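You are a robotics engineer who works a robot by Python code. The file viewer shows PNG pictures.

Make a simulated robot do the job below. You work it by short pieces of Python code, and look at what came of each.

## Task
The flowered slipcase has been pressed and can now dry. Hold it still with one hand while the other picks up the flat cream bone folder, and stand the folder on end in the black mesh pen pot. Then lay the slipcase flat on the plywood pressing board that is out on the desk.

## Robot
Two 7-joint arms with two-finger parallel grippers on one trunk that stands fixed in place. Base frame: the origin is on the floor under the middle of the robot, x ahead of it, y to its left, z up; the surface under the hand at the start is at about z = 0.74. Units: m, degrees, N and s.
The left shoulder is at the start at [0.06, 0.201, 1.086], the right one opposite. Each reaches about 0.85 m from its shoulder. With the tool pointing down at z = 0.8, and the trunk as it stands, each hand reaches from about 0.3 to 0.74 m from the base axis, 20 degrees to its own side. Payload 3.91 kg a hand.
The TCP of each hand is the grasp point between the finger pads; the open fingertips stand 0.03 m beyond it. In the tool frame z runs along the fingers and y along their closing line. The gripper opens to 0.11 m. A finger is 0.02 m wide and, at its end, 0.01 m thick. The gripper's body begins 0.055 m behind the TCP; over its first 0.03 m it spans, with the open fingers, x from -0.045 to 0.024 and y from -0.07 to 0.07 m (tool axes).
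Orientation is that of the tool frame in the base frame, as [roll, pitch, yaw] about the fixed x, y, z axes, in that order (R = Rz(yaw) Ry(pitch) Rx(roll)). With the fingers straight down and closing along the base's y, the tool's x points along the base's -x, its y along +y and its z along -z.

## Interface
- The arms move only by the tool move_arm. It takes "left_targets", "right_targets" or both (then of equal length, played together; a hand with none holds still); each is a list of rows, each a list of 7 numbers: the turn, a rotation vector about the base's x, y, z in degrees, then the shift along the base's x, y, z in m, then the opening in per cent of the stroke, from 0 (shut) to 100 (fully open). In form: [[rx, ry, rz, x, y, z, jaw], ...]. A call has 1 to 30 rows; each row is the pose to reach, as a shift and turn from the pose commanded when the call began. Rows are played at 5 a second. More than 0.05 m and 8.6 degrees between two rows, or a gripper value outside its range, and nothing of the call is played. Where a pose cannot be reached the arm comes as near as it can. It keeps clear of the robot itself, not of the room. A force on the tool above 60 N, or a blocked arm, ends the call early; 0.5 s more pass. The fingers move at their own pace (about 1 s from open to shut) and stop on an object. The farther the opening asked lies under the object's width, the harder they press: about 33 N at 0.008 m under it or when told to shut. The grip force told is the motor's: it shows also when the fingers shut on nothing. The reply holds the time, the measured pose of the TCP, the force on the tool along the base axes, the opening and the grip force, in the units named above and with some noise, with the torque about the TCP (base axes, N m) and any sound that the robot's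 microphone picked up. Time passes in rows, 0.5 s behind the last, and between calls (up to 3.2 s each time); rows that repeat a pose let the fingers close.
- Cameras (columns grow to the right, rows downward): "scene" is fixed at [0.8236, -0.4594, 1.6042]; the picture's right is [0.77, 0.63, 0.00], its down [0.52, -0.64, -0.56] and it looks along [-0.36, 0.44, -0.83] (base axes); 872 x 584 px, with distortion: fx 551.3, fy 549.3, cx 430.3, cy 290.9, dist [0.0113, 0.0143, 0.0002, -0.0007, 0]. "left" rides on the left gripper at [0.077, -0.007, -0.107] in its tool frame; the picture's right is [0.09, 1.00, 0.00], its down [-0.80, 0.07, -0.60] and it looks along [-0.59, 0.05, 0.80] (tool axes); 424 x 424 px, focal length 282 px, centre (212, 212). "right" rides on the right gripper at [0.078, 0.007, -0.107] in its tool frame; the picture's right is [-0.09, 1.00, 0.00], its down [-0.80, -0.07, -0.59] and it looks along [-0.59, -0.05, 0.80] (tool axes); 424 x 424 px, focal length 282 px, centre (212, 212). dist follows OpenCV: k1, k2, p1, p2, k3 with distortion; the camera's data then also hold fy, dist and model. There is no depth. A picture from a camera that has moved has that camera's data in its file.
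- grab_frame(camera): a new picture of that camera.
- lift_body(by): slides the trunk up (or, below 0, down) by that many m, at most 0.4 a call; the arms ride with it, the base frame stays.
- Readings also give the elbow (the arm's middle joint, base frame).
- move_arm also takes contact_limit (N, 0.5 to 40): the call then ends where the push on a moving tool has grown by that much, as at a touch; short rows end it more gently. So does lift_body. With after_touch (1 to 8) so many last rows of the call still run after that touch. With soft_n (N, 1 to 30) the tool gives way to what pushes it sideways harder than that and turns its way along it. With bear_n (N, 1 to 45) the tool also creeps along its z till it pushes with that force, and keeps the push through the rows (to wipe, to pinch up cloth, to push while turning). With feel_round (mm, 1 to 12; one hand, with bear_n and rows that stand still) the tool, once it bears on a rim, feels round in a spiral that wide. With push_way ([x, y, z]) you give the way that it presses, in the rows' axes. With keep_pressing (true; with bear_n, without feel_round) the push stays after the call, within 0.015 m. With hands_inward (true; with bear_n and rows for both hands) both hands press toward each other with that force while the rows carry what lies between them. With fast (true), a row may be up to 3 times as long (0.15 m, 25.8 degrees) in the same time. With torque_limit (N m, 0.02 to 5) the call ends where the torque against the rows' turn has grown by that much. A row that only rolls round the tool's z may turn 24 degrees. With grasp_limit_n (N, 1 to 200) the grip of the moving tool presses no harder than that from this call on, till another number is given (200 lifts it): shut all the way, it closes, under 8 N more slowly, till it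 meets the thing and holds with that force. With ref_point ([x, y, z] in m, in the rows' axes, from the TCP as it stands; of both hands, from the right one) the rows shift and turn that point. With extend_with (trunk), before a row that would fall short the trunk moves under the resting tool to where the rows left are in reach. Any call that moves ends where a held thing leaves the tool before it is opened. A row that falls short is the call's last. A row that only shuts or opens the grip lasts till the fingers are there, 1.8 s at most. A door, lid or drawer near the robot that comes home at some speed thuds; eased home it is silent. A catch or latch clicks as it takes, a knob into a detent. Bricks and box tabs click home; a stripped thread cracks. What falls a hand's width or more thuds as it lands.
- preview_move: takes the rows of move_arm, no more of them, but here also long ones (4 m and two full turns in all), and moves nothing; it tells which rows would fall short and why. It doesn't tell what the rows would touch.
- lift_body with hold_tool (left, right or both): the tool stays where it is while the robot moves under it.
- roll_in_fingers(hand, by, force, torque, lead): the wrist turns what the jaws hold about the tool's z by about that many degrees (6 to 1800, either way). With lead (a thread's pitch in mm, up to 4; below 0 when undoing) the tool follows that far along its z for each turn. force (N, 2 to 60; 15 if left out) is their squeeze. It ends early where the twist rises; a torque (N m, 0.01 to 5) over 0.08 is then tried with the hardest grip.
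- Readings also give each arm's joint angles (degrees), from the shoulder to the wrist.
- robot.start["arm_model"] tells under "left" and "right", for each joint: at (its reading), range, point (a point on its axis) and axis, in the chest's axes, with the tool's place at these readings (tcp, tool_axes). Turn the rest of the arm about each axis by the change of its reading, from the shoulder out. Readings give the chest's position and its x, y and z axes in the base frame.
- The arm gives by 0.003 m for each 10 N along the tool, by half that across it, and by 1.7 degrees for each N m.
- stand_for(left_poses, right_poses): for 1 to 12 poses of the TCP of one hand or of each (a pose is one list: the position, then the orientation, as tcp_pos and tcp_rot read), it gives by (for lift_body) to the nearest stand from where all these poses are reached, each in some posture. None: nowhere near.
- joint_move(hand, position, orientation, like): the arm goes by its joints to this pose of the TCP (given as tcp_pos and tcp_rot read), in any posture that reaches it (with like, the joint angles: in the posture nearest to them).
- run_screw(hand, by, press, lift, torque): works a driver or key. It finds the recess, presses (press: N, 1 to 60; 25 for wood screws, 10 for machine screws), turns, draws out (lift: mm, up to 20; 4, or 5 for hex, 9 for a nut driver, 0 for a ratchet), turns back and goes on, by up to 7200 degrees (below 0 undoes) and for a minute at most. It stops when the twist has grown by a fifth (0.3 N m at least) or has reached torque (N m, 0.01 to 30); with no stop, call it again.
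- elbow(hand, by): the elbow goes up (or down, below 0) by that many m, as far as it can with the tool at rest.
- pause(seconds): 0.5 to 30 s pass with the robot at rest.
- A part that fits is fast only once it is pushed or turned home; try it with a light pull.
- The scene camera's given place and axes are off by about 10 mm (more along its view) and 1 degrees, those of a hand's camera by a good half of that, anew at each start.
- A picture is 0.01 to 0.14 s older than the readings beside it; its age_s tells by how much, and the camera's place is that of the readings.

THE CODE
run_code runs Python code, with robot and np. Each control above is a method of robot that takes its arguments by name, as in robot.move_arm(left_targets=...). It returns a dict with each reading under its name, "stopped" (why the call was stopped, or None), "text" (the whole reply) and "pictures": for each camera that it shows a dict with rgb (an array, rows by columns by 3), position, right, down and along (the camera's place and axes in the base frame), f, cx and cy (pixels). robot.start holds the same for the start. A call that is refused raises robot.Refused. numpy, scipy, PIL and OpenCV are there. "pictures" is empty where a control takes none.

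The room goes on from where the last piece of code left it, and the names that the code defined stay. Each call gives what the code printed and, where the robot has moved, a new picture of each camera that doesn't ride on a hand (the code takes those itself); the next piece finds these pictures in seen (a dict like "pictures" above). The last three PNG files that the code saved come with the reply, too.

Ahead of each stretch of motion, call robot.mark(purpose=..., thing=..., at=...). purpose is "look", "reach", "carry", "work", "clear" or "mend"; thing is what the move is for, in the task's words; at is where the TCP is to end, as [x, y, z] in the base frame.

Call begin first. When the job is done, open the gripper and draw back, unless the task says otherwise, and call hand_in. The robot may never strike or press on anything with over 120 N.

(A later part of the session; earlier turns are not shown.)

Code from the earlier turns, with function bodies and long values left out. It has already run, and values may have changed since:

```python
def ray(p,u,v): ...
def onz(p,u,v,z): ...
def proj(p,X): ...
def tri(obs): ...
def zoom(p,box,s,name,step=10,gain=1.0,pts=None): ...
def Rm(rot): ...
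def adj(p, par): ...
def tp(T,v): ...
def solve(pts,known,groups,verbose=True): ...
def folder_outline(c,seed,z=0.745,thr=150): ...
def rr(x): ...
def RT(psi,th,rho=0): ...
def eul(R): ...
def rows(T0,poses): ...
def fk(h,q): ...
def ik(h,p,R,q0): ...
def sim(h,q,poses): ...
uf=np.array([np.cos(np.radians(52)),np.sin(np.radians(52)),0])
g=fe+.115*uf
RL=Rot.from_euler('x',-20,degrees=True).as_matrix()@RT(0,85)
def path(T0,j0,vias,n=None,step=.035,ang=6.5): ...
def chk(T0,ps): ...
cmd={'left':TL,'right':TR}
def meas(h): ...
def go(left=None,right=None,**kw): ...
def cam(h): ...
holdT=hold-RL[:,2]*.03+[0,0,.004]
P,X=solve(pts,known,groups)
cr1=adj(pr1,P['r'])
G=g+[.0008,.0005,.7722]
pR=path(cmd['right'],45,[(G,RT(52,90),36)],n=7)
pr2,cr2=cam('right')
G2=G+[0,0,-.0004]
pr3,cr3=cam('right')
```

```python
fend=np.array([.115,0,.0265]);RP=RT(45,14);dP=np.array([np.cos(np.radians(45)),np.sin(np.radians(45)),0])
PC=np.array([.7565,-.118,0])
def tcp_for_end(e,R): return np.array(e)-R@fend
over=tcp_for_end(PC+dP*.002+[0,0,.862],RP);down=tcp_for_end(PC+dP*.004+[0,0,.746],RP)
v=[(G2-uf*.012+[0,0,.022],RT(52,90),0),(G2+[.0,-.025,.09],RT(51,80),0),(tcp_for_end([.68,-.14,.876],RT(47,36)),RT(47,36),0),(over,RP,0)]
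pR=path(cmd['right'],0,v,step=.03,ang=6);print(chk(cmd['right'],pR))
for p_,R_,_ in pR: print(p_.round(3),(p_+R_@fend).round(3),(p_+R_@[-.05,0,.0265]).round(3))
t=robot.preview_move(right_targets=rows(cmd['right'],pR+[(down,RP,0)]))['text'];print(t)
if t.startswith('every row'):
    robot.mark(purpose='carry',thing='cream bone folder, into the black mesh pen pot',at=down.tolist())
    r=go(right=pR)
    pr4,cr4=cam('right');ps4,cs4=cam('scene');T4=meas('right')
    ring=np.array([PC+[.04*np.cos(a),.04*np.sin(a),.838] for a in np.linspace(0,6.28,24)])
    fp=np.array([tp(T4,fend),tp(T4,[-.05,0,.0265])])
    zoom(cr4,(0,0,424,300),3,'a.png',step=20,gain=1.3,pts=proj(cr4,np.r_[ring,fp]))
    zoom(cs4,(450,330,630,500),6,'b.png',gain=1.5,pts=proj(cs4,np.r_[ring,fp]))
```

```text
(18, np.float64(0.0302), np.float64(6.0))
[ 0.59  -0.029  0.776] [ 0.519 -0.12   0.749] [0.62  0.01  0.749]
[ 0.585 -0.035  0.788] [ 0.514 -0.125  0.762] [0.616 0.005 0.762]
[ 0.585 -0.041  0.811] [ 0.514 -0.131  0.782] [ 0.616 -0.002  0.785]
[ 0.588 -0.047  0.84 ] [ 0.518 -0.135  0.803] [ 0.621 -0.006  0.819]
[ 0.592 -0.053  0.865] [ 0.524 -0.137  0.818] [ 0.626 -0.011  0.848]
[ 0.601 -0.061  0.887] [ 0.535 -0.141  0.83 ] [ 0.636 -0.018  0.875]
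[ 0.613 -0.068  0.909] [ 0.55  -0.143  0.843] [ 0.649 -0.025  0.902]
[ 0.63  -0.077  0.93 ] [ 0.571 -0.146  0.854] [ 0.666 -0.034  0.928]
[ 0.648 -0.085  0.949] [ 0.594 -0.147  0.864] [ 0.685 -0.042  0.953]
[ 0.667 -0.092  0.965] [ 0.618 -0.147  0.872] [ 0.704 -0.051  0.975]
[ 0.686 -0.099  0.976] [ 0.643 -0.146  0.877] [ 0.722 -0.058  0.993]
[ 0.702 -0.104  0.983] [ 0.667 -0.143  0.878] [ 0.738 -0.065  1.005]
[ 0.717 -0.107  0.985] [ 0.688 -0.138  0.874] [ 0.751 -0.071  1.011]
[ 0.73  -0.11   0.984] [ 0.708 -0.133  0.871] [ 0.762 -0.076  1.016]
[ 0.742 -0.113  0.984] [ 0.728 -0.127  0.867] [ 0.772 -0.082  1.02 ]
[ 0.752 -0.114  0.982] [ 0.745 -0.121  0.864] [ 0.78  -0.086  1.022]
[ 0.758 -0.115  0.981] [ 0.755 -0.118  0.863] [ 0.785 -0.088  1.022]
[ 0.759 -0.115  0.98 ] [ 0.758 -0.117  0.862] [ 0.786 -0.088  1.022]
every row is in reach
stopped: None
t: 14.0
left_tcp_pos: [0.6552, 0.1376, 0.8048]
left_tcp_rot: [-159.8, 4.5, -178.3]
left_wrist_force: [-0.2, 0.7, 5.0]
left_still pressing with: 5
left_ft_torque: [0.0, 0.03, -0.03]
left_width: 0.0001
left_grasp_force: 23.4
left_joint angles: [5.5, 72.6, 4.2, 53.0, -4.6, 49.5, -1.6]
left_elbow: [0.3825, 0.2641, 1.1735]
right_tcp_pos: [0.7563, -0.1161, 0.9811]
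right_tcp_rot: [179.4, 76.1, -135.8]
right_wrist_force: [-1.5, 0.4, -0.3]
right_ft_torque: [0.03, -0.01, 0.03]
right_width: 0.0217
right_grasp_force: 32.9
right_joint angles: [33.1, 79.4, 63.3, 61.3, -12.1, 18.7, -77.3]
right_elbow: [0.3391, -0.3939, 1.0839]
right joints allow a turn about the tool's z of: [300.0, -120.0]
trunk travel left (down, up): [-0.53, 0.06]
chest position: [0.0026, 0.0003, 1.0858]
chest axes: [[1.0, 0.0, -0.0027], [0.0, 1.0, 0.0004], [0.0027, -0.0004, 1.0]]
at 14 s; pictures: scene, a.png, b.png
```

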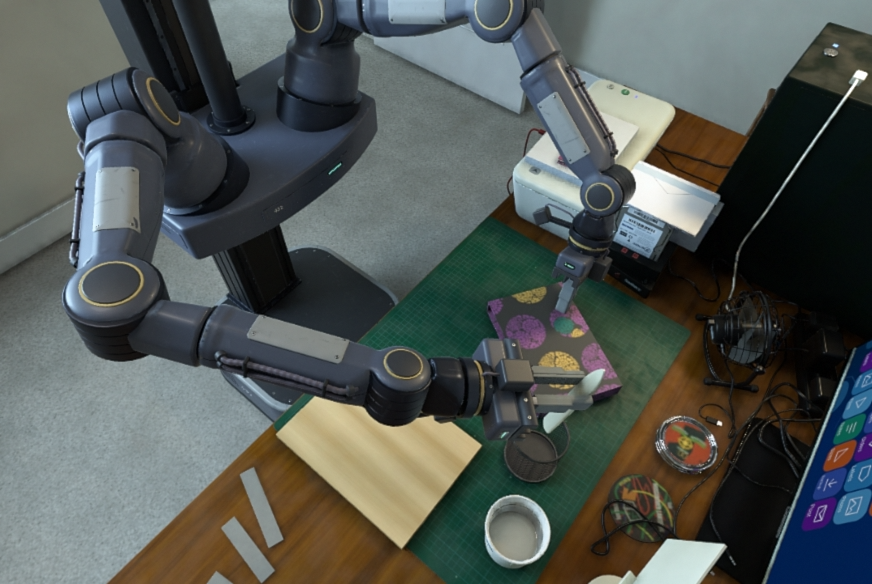

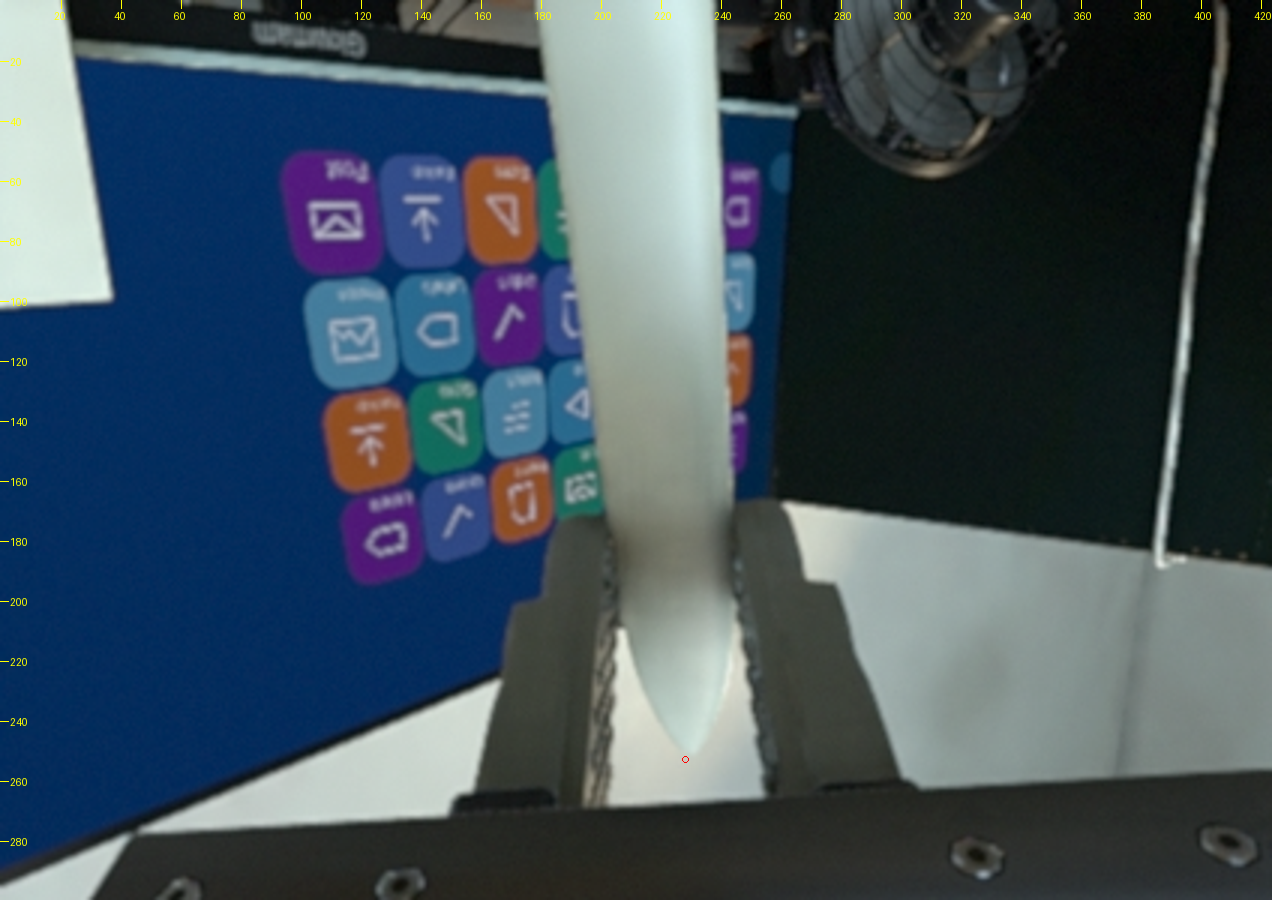

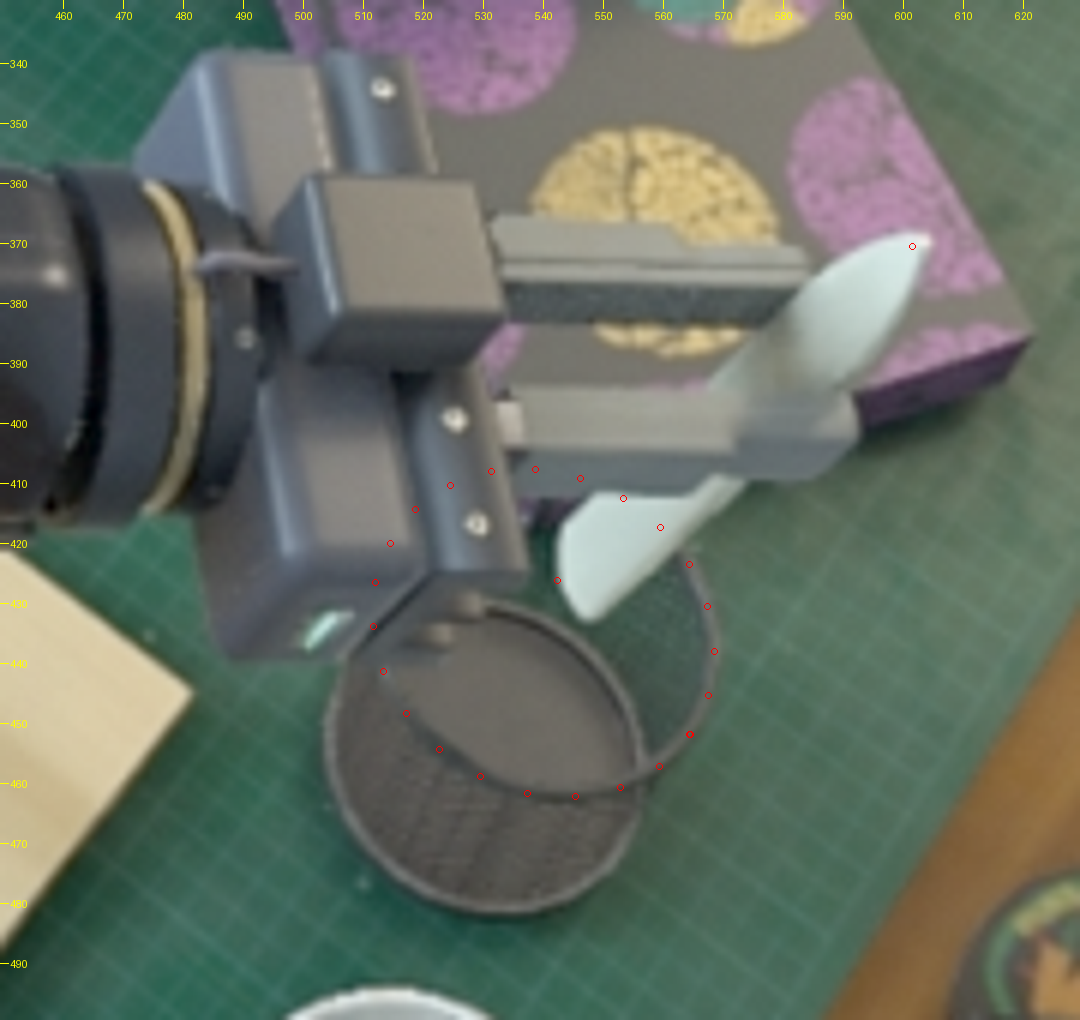

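```python
pR=path(cmd['right'],0,[(down+[0,0,.012],RP,0)],n=8);print(chk(cmd['right'],pR))
r=go(right=pR)
pr5,cr5=cam('right');ps5,cs5=cam('scene');T5=meas('right')
fp=np.array([tp(T5,fend),tp(T5,[-.05,0,.0265])]);print(fp)
zoom(cr5,(0,0,424,300),3,'a.png',step=20,gain=1.5,pts=proj(cr5,np.r_[ring,fp]))
zoom(cs5,(450,350,630,520),6,'b.png',gain=1.5,pts=proj(cs5,np.r_[ring,fp]))
```

```text
(8, np.float64(0.0208), np.float64(0.0))
stopped: None
t: 16.1
left_tcp_pos: [0.6553, 0.1376, 0.8048]
left_tcp_rot: [-159.8, 4.6, -178.3]
left_wrist_force: [-0.8, 0.2, 6.2]
left_still pressing with: 5
left_ft_torque: [-0.01, 0.05, -0.01]
left_width: 0.0001
left_grasp_force: 23.8
left_joint angles: [5.5, 72.6, 4.2, 53.0, -4.6, 49.5, -1.6]
left_elbow: [0.3825, 0.2641, 1.1735]
right_tcp_pos: [0.7599, -0.1134, 0.8767]
right_tcp_rot: [179.4, 76.1, -135.8]
right_wrist_force: [-0.3, -0.1, -0.2]
right_ft_torque: [0.0, 0.02, -0.01]
right_width: 0.0217
right_grasp_force: 33.0
right_joint angles: [35.0, 94.1, 68.4, 53.7, -15.1, 21.1, -89.6]
right_elbow: [0.3359, -0.3762, 0.9989]
right joints allow a turn about the tool's z of: [300.0, -100.0]
trunk travel left (down, up): [-0.53, 0.06]
chest position: [0.0027, 0.0003, 1.0858]
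chest axes: [[1.0, 0.0, -0.0027], [0.0, 1.0, 0.0004], [0.0027, -0.0004, 1.0]]
[[ 0.75834179 -0.11452821  0.75870191]
 [ 0.78675842 -0.08689424  0.91887013]]
at 16 s; pictures: scene, a.png, b.png
```

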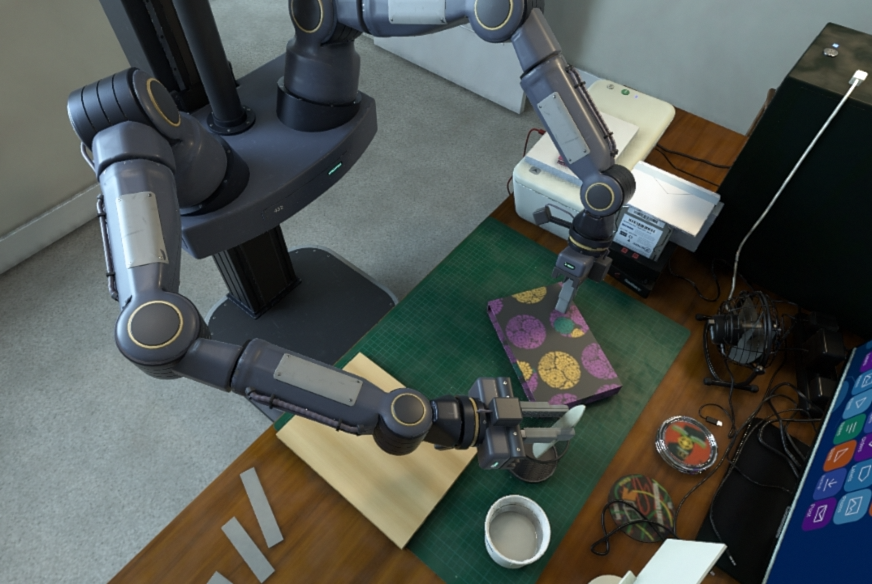

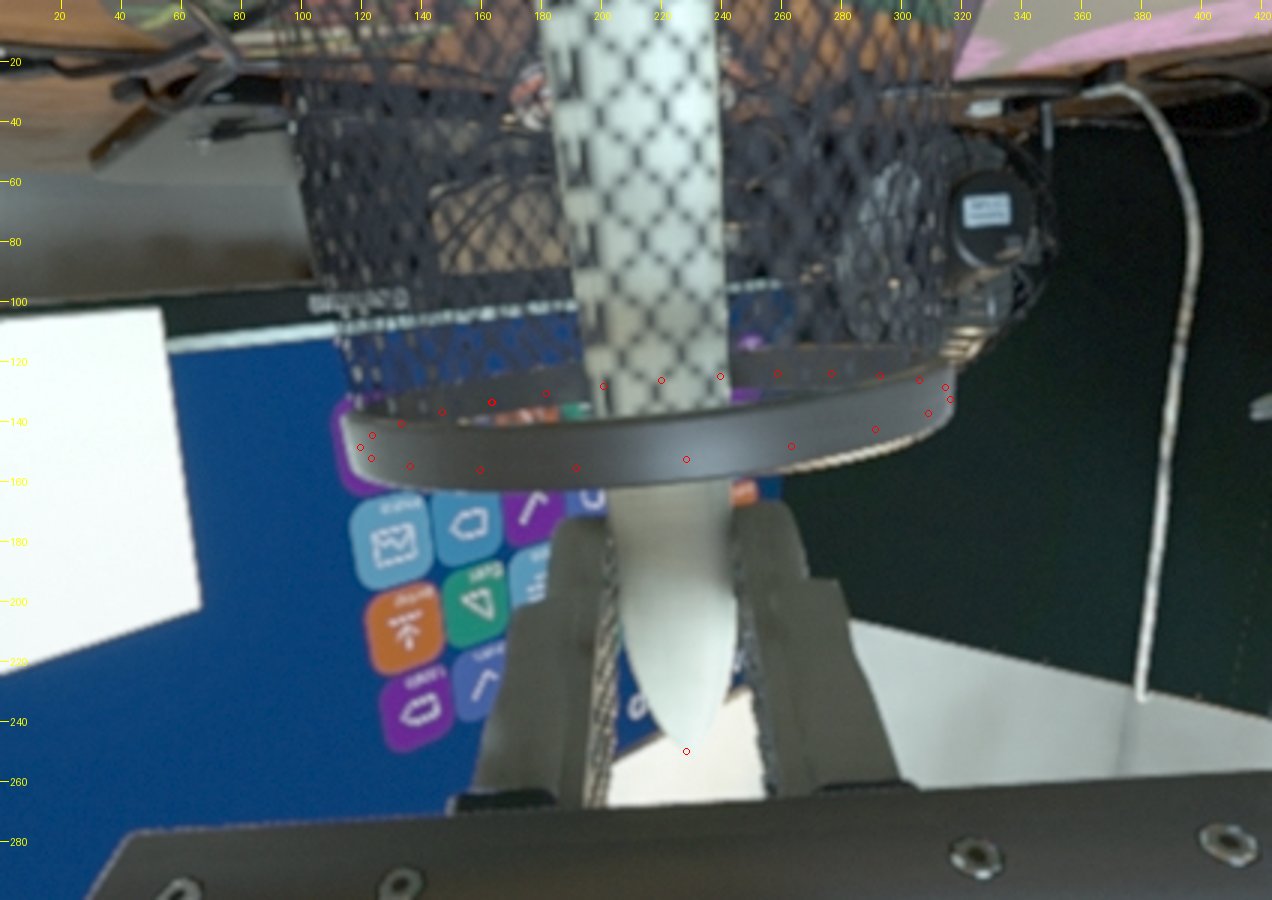

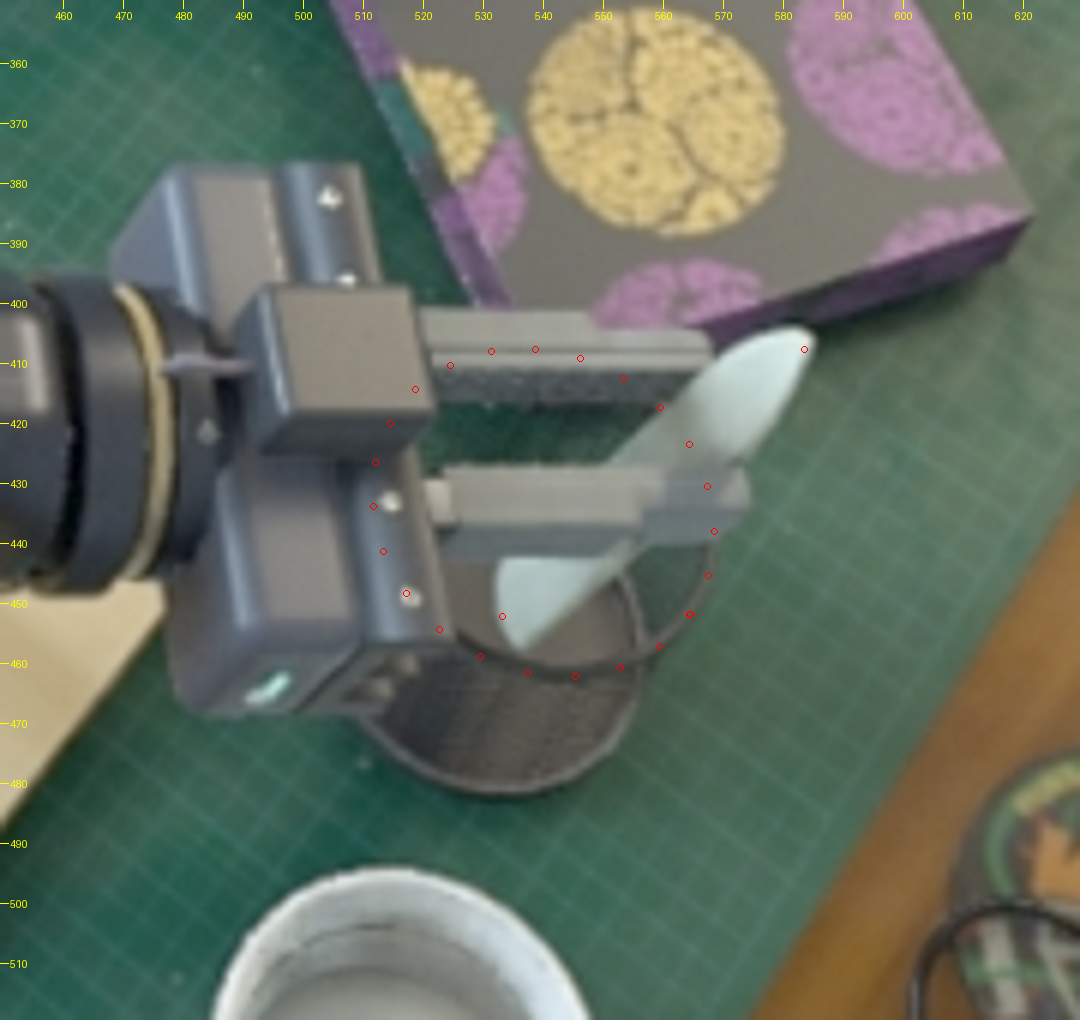

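```python
c0=cmd['right'][0]
r=go(right=[(c0+[0,0,-d],RP,0) for d in(.004,.007,.009,.0105,.012,.0135,.015,.0162)],contact_limit=2)
T6=meas('right');print(tp(T6,fend))
pr6,cr6=cam('right');zoom(cr6,(0,0,424,300),3,'a.png',step=20,gain=1.5,pts=proj(cr6,ring))
```

```text
stopped: stopped in row 8 (right hand): the force on the tool changed by as much as was asked; the commanded pose now lies on the row's line, as far along as the tool got
t: 18.2
left_tcp_pos: [0.6553, 0.1376, 0.8048]
left_tcp_rot: [-159.8, 4.6, -178.3]
left_wrist_force: [-0.9, 0.2, 5.7]
left_still pressing with: 5
left_ft_torque: [0.02, 0.04, 0.01]
left_width: 0.0001
left_grasp_force: 23.8
left_joint angles: [5.5, 72.6, 4.2, 53.0, -4.6, 49.5, -1.6]
left_elbow: [0.3842, 0.264, 1.17]
right_tcp_pos: [0.7581, -0.1127, 0.8652]
right_tcp_rot: [179.4, 76.0, -135.6]
right_wrist_force: [0.3, -0.2, 0.5]
right_ft_torque: [-0.04, -0.02, 0.03]
right_width: 0.0217
right_grasp_force: 32.7
right_joint angles: [35.1, 95.8, 69.0, 52.4, -15.4, 21.6, -91.2]
right_elbow: [0.3332, -0.3682, 0.9865]
right joints allow a turn about the tool's z of: [310.0, -100.0]
trunk travel left (down, up): [-0.53, 0.06]
chest position: [0.0026, 0.0003, 1.0858]
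chest axes: [[1.0, 0.0, -0.0026], [0.0, 1.0, 0.0003], [0.0026, -0.0003, 1.0]]
stopped in row 8 (right hand): the force on the tool changed by as much as was asked; the commanded pose now lies on the row's line, as far along as the tool got
[ 0.7563986  -0.11397774  0.74720541]
at 18 s; pictures: scene, a.png
```

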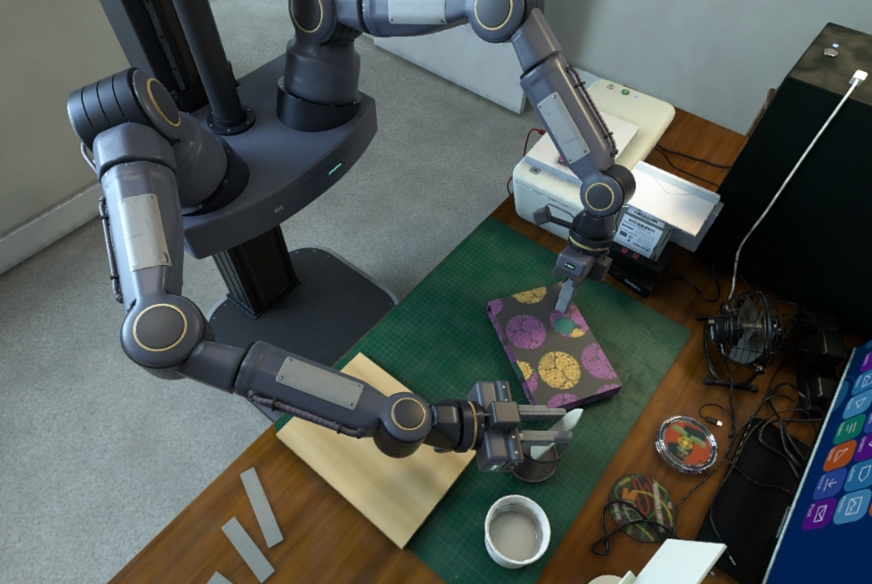

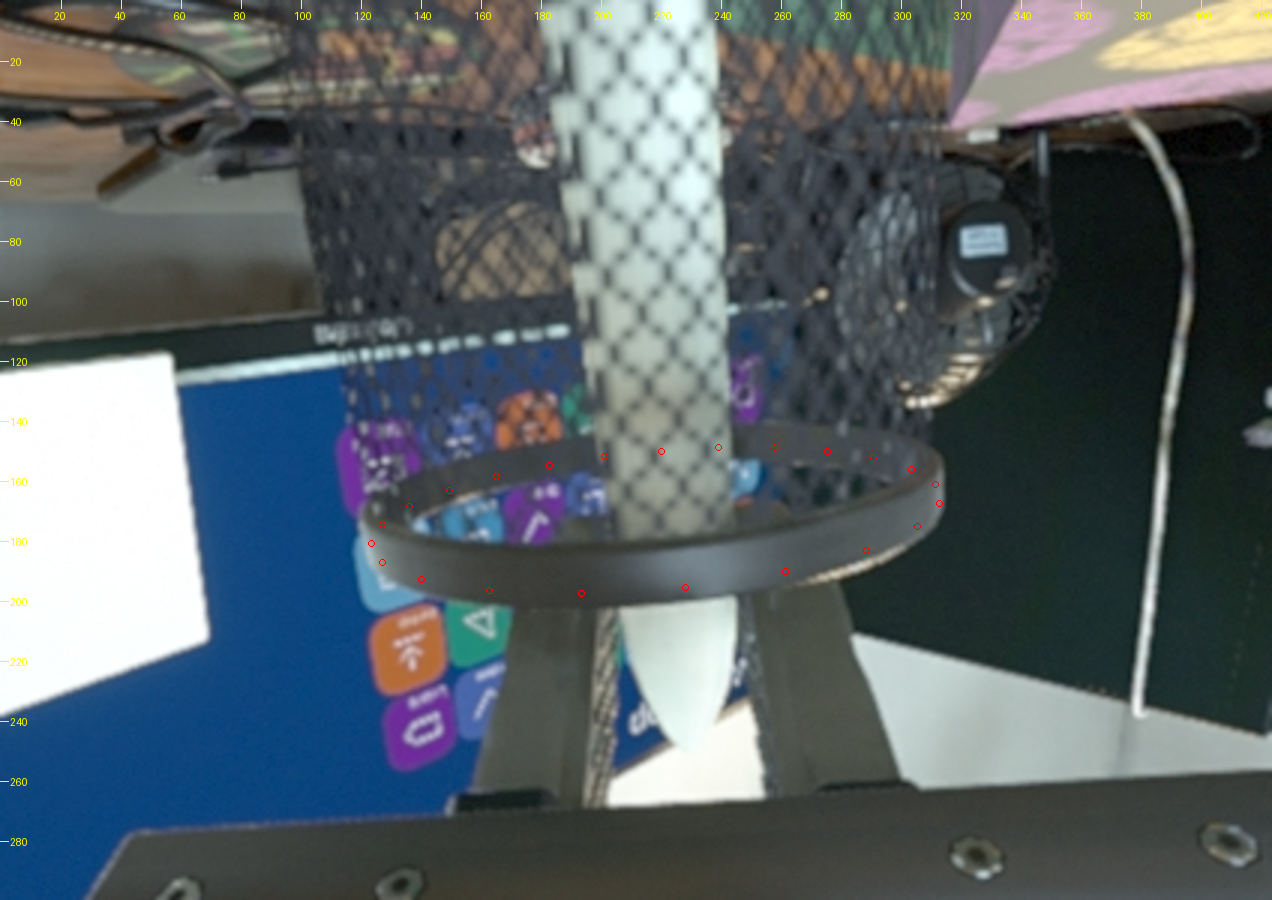

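```python
cmd['right']=(np.array([c0[0],c0[1],0.8645]),RP)
c1=cmd['right'][0];back=c1-dP*.05+[0,0,.012]
robot.mark(purpose='clear',thing='cream bone folder',at=back.tolist())
pR=[(c1,RP,42)]+path(cmd['right'],42,[(back,RP,55)],n=5)
r=go(right=pR)
pr7,cr7=cam('right');ps7,cs7=cam('scene');T7=meas('right')
zoom(cr7,(0,0,424,300),3,'a.png',step=20,gain=1.5,pts=proj(cr7,ring))
zoom(cs7,(400,350,630,520),5,'b.png',gain=1.5)
```

```text
stopped: None
t: 20.2
left_tcp_pos: [0.6553, 0.1376, 0.8048]
left_tcp_rot: [-159.8, 4.6, -178.3]
left_wrist_force: [-0.4, -1.1, 5.3]
left_still pressing with: 5
left_ft_torque: [-0.01, 0.03, 0.01]
left_width: 0.0001
left_grasp_force: 23.7
left_joint angles: [5.5, 72.6, 4.2, 53.0, -4.6, 49.5, -1.6]
left_elbow: [0.3842, 0.264, 1.17]
right_tcp_pos: [0.7244, -0.1499, 0.8768]
right_tcp_rot: [178.8, 75.9, -136.3]
right_wrist_force: [-0.7, -0.3, 0.2]
right_ft_torque: [-0.02, -0.02, -0.01]
right_width: 0.0597
right_grasp_force: 0.1
right_joint angles: [43.5, 91.3, 67.6, 64.1, -15.3, 19.4, -89.6]
right_elbow: [0.3039, -0.4173, 1.0004]
right joints allow a turn about the tool's z of: [310.0, -110.0]
trunk travel left (down, up): [-0.53, 0.06]
chest position: [0.0025, 0.0002, 1.0858]
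chest axes: [[1.0, 0.0001, -0.0026], [-0.0001, 1.0, 0.0005], [0.0026, -0.0005, 1.0]]
at 20 s; pictures: scene, a.png, b.png
```

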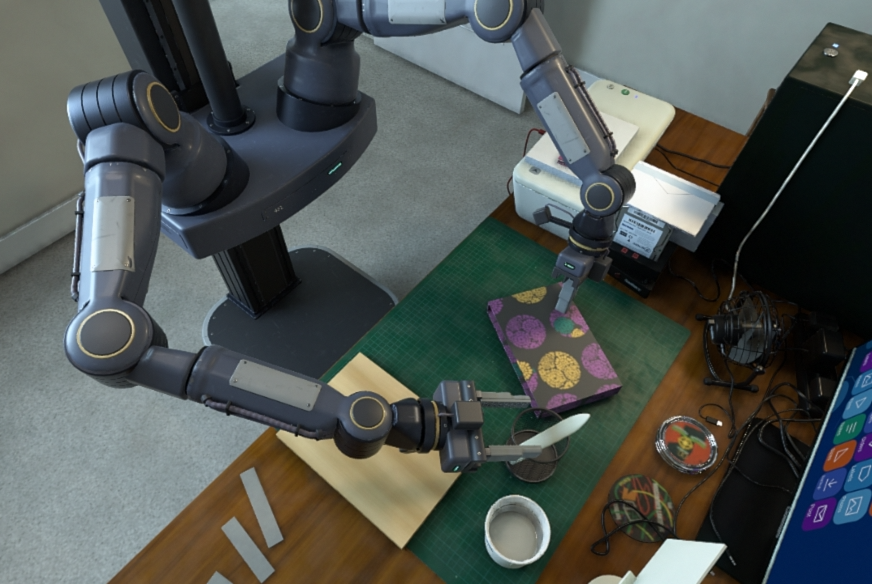

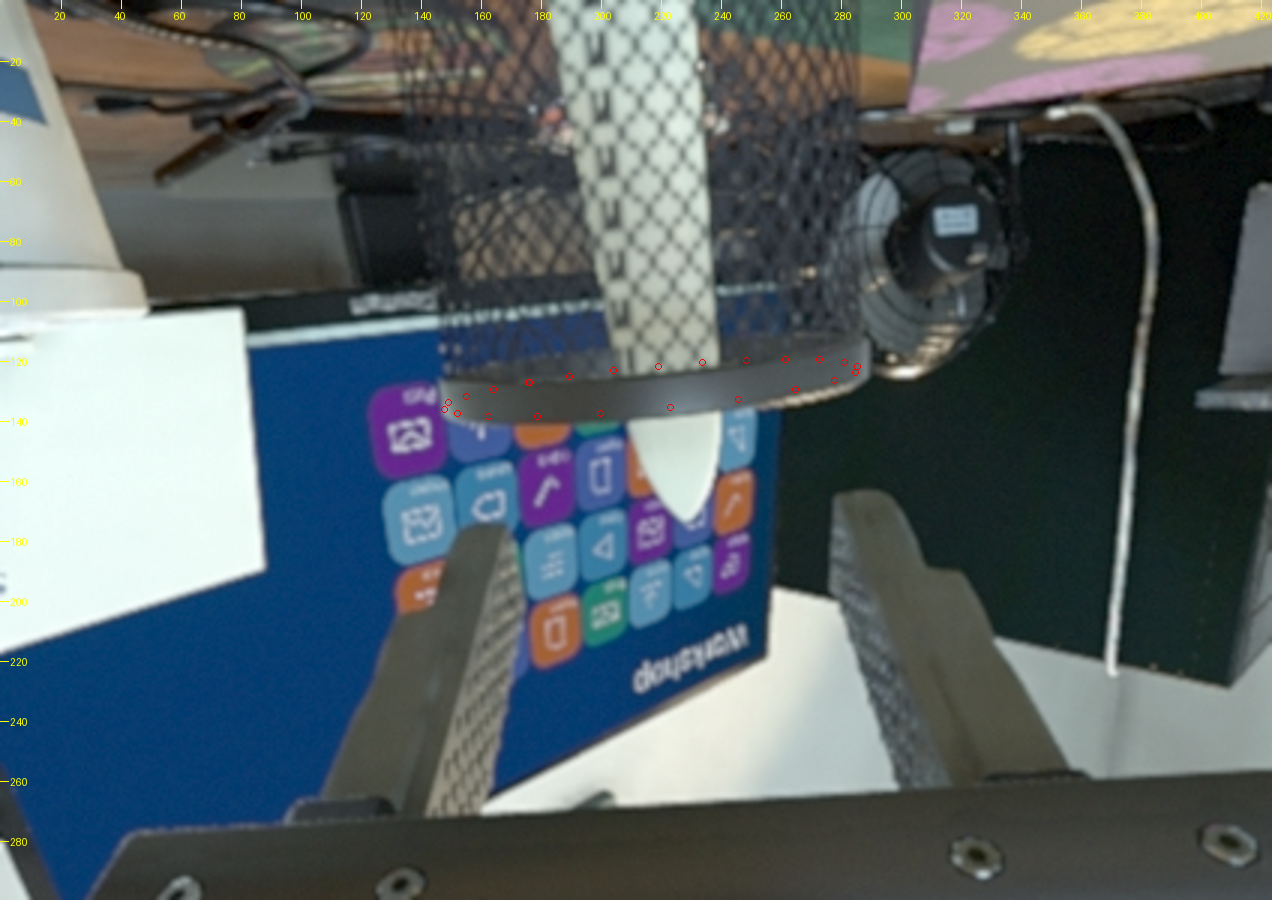

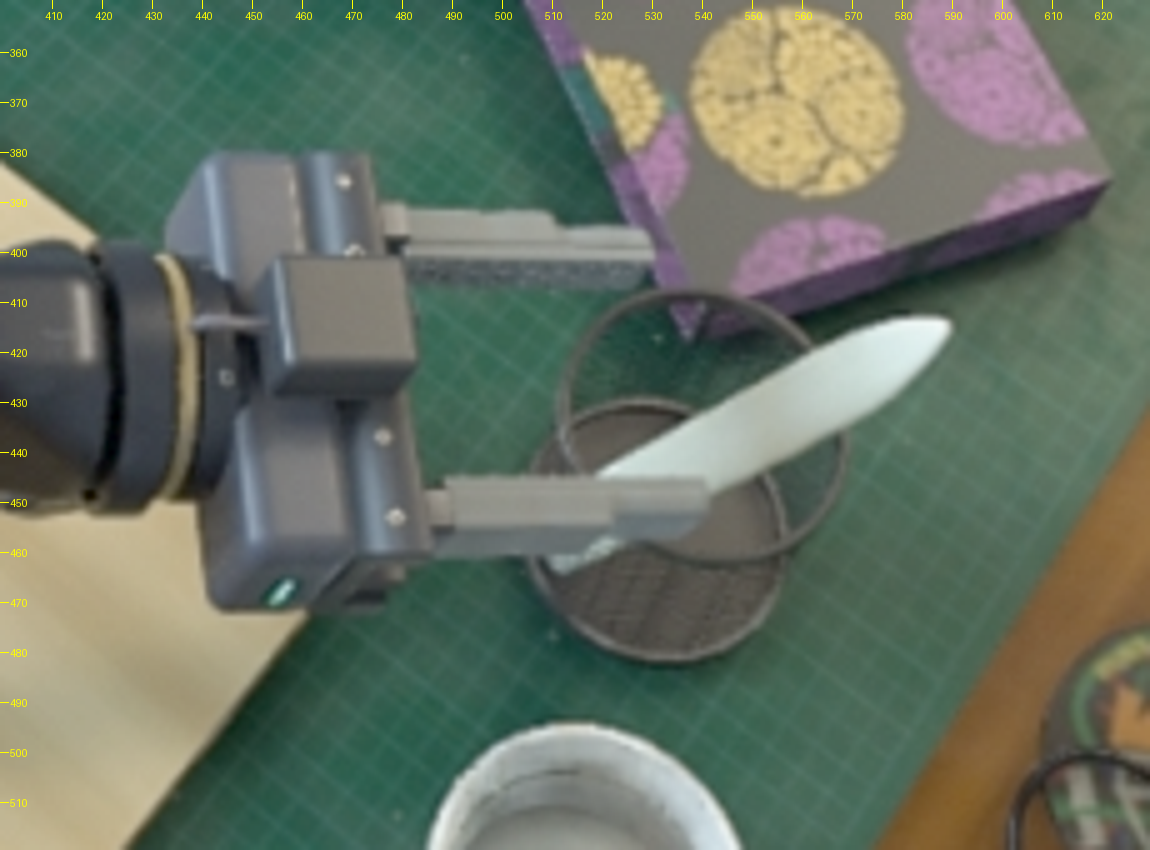

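```python
tipP,e=tri([(cs7,589.5,414.5),(cr7,228,174)]);foot=onz(cs7,510,458.5,.75)
print('tip',tipP,e,'foot',foot,np.linalg.norm(tipP-foot),'lean',np.degrees(np.arccos((tipP-foot)[2]/np.linalg.norm(tipP-foot))))
def ontool(c,T,u,v,x):
    o,d=ray(c,u,v);o=T[1].T@(o-T[0]);d=T[1].T@d;return (o+d*(x-o[0])/d[0]).round(4)
for n,uv in dict(tip_in=(276.5,165),tip_out=(299,165),step_in=(308,188.5),step_out=(320,190),base_out=(355,256),base_in=(317,260)).items(): print(n,ontool(cr7,T7,*uv,.0095))
for n,uv,x in(('rail+',(473,380),-.022),('rail-',(485.5,460.5),-.022),('body+',(442,380),-.022),('body-',(452,457),-.022)): print(n,ontool(cs7,T7,*uv,x))
A_,D_=X['A'],X['D'];e1=(D_-A_)*[1,1,0];Ls=np.linalg.norm(e1);e1/=Ls;e2=np.array([-e1[1],e1[0],0]);psi0=np.degrees(np.arctan2(e2[1],e2[0]))
M0=(A_+D_)/2*[1,1,0]+[0,0,.742];Ws=((X['B']+X['C'])/2-M0)@e2;print(Ls,Ws,psi0,M0)
def onmouth(c,u,v):
    o,d=ray(c,u,v);q=o+d*((M0-o)@e2)/(d@e2)-M0;return np.round([q@e1,q[2]],4)
for uv in[(325,189.5),(325,192),(325,212.3),(325,215.3),(346.3,208.7),(335.5,191.5),(72.3,247.8),(83.5,229)]: print(uv,onmouth(cr1,*uv))
```

```text
tip [ 0.79647483 -0.07093387  0.88282827] [0.0002, 0.0002] foot [ 0.7355787 -0.1419875  0.75     ] 0.16248171385990304 lean 35.16501063375026
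tip_in [0.0095 0.0325 0.0328]
tip_out [0.0095 0.0444 0.0307]
step_in [0.0095 0.0429 0.0062]
step_out [0.0095 0.048  0.0041]
base_out [ 0.0095  0.0472 -0.0396]
base_in [ 0.0095  0.0339 -0.0404]
rail+ [-0.022   0.057  -0.0549]
rail- [-0.022  -0.0531 -0.0553]
body+ [-0.022   0.0557 -0.0989]
body- [-0.022  -0.0482 -0.0982]
0.2197189295924802 0.14461018766333855 57.744431622084946 [0.63838191 0.00230306 0.742     ]
(325, 189.5) [-0.0998  0.0001]
(325, 192) [-0.0987  0.0035]
(325, 212.3) [-0.0911  0.0288]
(325, 215.3) [-0.0901  0.0321]
(346.3, 208.7) [-0.1061  0.0282]
(335.5, 191.5) [-0.1063  0.005 ]
(72.3, 247.8) [0.1072 0.0277]
(83.5, 229) [0.1072 0.0039]
at 20 s; pictures: none, as the robot has not moved
```

```python
TH=12;Z=np.array([0,0,1.]);RG=RT(psi0,TH,90);tG=RG[:,2];nG=-RG[:,1];print(RG.round(3))
Sp=M0+e2*Ws;zin=.0247
half=.0302-nG@(M0+Z*zin-Sp);JG=2*half/.11*100
GP=M0+Z*zin+nG*half;print(GP,half,JG)
def box(x,y,z,n=5): return np.array(np.meshgrid(np.linspace(*x,n),np.linspace(*y,n),np.linspace(*z,n))).reshape(3,-1).T
def handpts(j):
    w=j/100*.055
    return np.vstack([box((-.01,.01),(w,w+.016),(-.055,.005)),box((-.01,.01),(-w-.016,-w),(-.055,.005)),box((-.01,.01),(w,w+.011),(.005,.03)),box((-.01,.01),(-w-.011,-w),(.005,.03)),
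      box((-.026,.026),(-.057,.057),(-.11,-.055)),box((-.055,-.02),(-.018,.018),(-.1,-.055)),box((.03,.105),(-.02,.035),(-.14,-.085)),box((-.05,.05),(-.05,.05),(-.25,-.11))])
def cyl(W,c,R,top):
    dr=np.linalg.norm(W[:,:2]-c[:2],axis=1)-R;dz=W[:,2]-top
    return np.where((dr>0)&(dz>0),np.hypot(dr,dz),np.maximum(dr,dz)).min()
def clear(W):
    onb=(W[:,0]>.425)&(W[:,0]<.696)&(W[:,1]<-.149)&(W[:,1]>-.35)
    return np.round([cyl(W,PC,.042,.842),cyl(W,np.array([.8,-.236]),.048,.815),(W[:,2]-np.where(onb,.754,.742)).min()],3)
pre=GP-e2*.042+Z*.003
v=[(np.array([.672,-.150,.874]),RT(47,14,24),62),(np.array([.618,-.075,.835]),RT(55,12.5,72),JG),(pre,RG,JG)]
pR=path(cmd['right'],55,v,step=.03,ang=6.5);print(chk(cmd['right'],pR))
for p_,R_,j in pR: print(p_.round(3),clear(p_+handpts(j)@R_.T))
cmd['left']=meas('left');restL=np.array([.54,.21,.99])
pL=path(cmd['left'],0,[(cmd['left'][0]+[-.006,.008,.04],RL,10),(restL,RT(0,88),100)],n=len(pR));print(chk(cmd['left'],pL))
t=robot.preview_move(left_targets=rows(cmd['left'],pL+pL[-1:]),right_targets=rows(cmd['right'],pR+[(GP,RG,JG)]))['text'];print(t)
ok=min(clear(p_+handpts(j)@R_.T).min() for p_,R_,j in pR)>.008
if ok and t.startswith('every row'):
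    robot.mark(purpose='reach',thing='flowered slipcase',at=GP.tolist())
    r=go(left=pL,right=pR)
    pr8,cr8=cam('right');ps8,cs8=cam('scene');T8=meas('right')
    mp=np.array([M0+e1*a+Z*h for a in(-.05,0,.05,.11) for h in(0,.0037,.0284,.032)])
    zoom(cr8,(0,0,424,300),3,'a.png',step=20,gain=1.5,pts=proj(cr8,mp))
    zoom(cs8,(380,270,640,490),4,'b.png',gain=1.5)
```

```text
[[-0.846  0.111  0.522]
 [ 0.534  0.176  0.827]
 [-0.     0.978 -0.208]]
[ 0.6356862  -0.00196847  0.74293679] 0.024294097111566746 44.17108565739408
(18, np.float64(0.0284), np.float64(6.3))
[ 0.723 -0.149  0.876] [0.017 0.055 0.041]
[ 0.715 -0.149  0.876] [0.015 0.054 0.04 ]
[ 0.702 -0.15   0.876] [0.011 0.056 0.039]
[ 0.688 -0.15   0.875] [0.008 0.061 0.038]
[ 0.676 -0.15   0.874] [0.014 0.069 0.039]
[ 0.666 -0.149  0.873] [0.019 0.076 0.041]
[ 0.657 -0.144  0.871] [0.021 0.085 0.042]
[ 0.648 -0.136  0.868] [0.026 0.097 0.044]
[ 0.639 -0.125  0.863] [0.034 0.111 0.046]
[ 0.632 -0.113  0.858] [0.044 0.122 0.051]
[ 0.626 -0.1    0.852] [0.055 0.132 0.049]
[ 0.621 -0.087  0.844] [0.067 0.139 0.044]
[ 0.618 -0.076  0.836] [0.077 0.141 0.042]
[ 0.616 -0.065  0.82 ] [0.084 0.144 0.029]
[ 0.614 -0.054  0.794] [0.083 0.15  0.005]
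[ 0.614 -0.045  0.768] [ 0.082  0.156 -0.02 ]
[ 0.613 -0.039  0.751] [ 0.082  0.16  -0.035]
[ 0.613 -0.037  0.746] [ 0.082  0.161 -0.041]
(18, np.float64(0.0173), np.float64(2.6))
every row is in reach
at 20 s; pictures: scene
```

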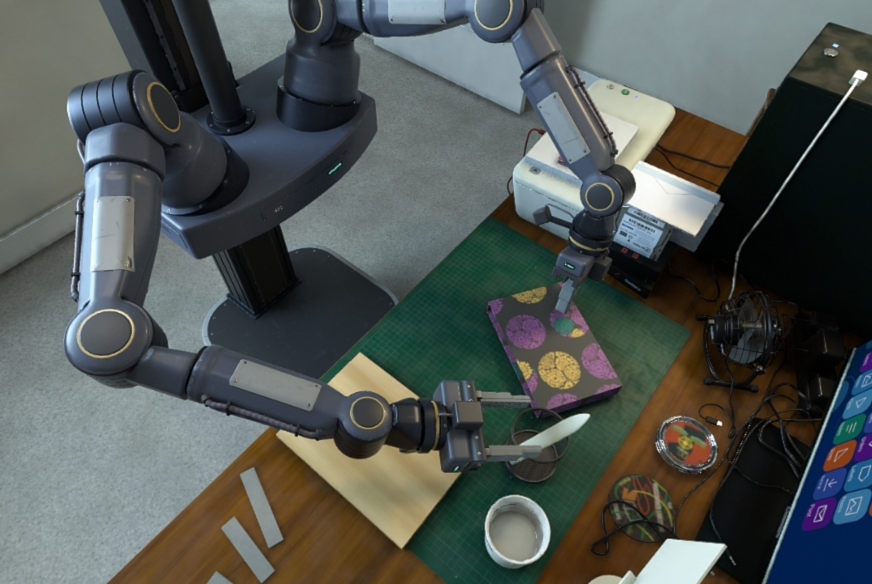

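```python
nG=RG[:,1]
half=.0302-nG@(M0+Z*zin-Sp);JG=2*half/.11*100
GP=M0+Z*zin+nG*half;print(GP,half,JG)
pre=GP-e2*.042+Z*.002
v=[(np.array([.668,-.148,.878]),RT(47,14,19),60),(np.array([.620,-.080,.836]),RT(55,12.5,70),JG),(pre,RG,JG)]
pR=path(cmd['right'],55,v,step=.03,ang=6.5);print(chk(cmd['right'],pR))
for p_,R_,j in pR: print(p_.round(3),clear(p_+handpts(j)@R_.T))
pL=path(cmd['left'],0,[(cmd['left'][0]+[-.006,.008,.04],RL,10),(restL,RT(0,88),100)],n=len(pR));print(chk(cmd['left'],pL))
t=robot.preview_move(left_targets=rows(cmd['left'],pL+pL[-1:]),right_targets=rows(cmd['right'],pR+[(GP,RG,JG)]))['text'];print(t)
ok=min(clear(p_+handpts(j)@R_.T).min() for p_,R_,j in pR)>.008
if ok and t.startswith('every row'):
    robot.mark(purpose='reach',thing='flowered slipcase',at=GP.tolist())
    r=go(left=pL,right=pR)
    pr8,cr8=cam('right');ps8,cs8=cam('scene');T8=meas('right')
    mp=np.array([M0+e1*a+Z*h for a in(-.05,0,.05,.11) for h in(0,.0037,.0284,.032)])
    zoom(cr8,(0,0,424,300),3,'a.png',step=20,gain=1.5,pts=proj(cr8,mp))
    zoom(cs8,(380,270,640,490),4,'b.png',gain=1.5)
```

```text
[0.64238829 0.00865142 0.8020169 ] 0.03610590288843326 65.64709616078774
(17, np.float64(0.0192), np.float64(6.3))
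[ 0.722 -0.149  0.877] [0.017 0.055 0.041]
[ 0.71  -0.149  0.877] [0.015 0.057 0.041]
[ 0.692 -0.149  0.878] [0.012 0.064 0.041]
[ 0.674 -0.148  0.878] [0.015 0.074 0.041]
[ 0.663 -0.147  0.878] [0.021 0.082 0.043]
[ 0.653 -0.144  0.876] [0.025 0.089 0.044]
[ 0.645 -0.137  0.872] [0.028 0.096 0.044]
[ 0.637 -0.129  0.867] [0.033 0.106 0.044]
[ 0.63  -0.119  0.861] [0.04  0.117 0.044]
[ 0.625 -0.108  0.854] [0.048 0.128 0.047]
[ 0.622 -0.097  0.846] [0.057 0.136 0.044]
[ 0.62  -0.085  0.839] [0.066 0.138 0.039]
[ 0.62  -0.072  0.831] [0.076 0.139 0.036]
[ 0.62  -0.055  0.821] [0.078 0.145 0.026]
[ 0.62  -0.04   0.812] [0.077 0.153 0.017]
[ 0.62  -0.03   0.806] [0.076 0.159 0.011]
[ 0.62  -0.027  0.804] [0.076 0.161 0.01 ]
(17, np.float64(0.0185), np.float64(2.7))
every row is in reach
stopped: None
t: 24.1
left_tcp_pos: [0.5401, 0.2099, 0.9875]
left_tcp_rot: [179.8, 2.2, 179.9]
left_wrist_force: [-0.8, -0.8, -0.5]
left_ft_torque: [-0.02, 0.0, 0.03]
left_width: 0.1085
left_grasp_force: 0.1
left_joint angles: [-9.1, 37.6, -8.3, 84.4, -18.2, 58.2, 11.6]
left_elbow: [0.2653, 0.2634, 1.3497]
right_tcp_pos: [0.6175, -0.0267, 0.8037]
right_tcp_rot: [102.1, 0.1, 147.7]
right_wrist_force: [0.5, -0.1, 0.1]
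right_ft_torque: [-0.02, 0.01, 0.0]
right_width: 0.0706
right_grasp_force: 0.1
right_joint angles: [43.2, 97.8, 55.7, 77.3, 19.0, 15.6, -40.8]
right_elbow: [0.3029, -0.4037, 0.963]
left joints allow a turn about the tool's z of: [200.0, -210.0]
right joints allow a turn about the tool's z of: [250.0, -190.0]
trunk travel left (down, up): [-0.53, 0.06]
chest position: [0.0024, 0.0005, 1.0858]
chest axes: [[1.0, 0.0, -0.0025], [0.0, 1.0, 0.0002], [0.0025, -0.0002, 1.0]]
at 24 s; pictures: scene, a.png, b.png
```

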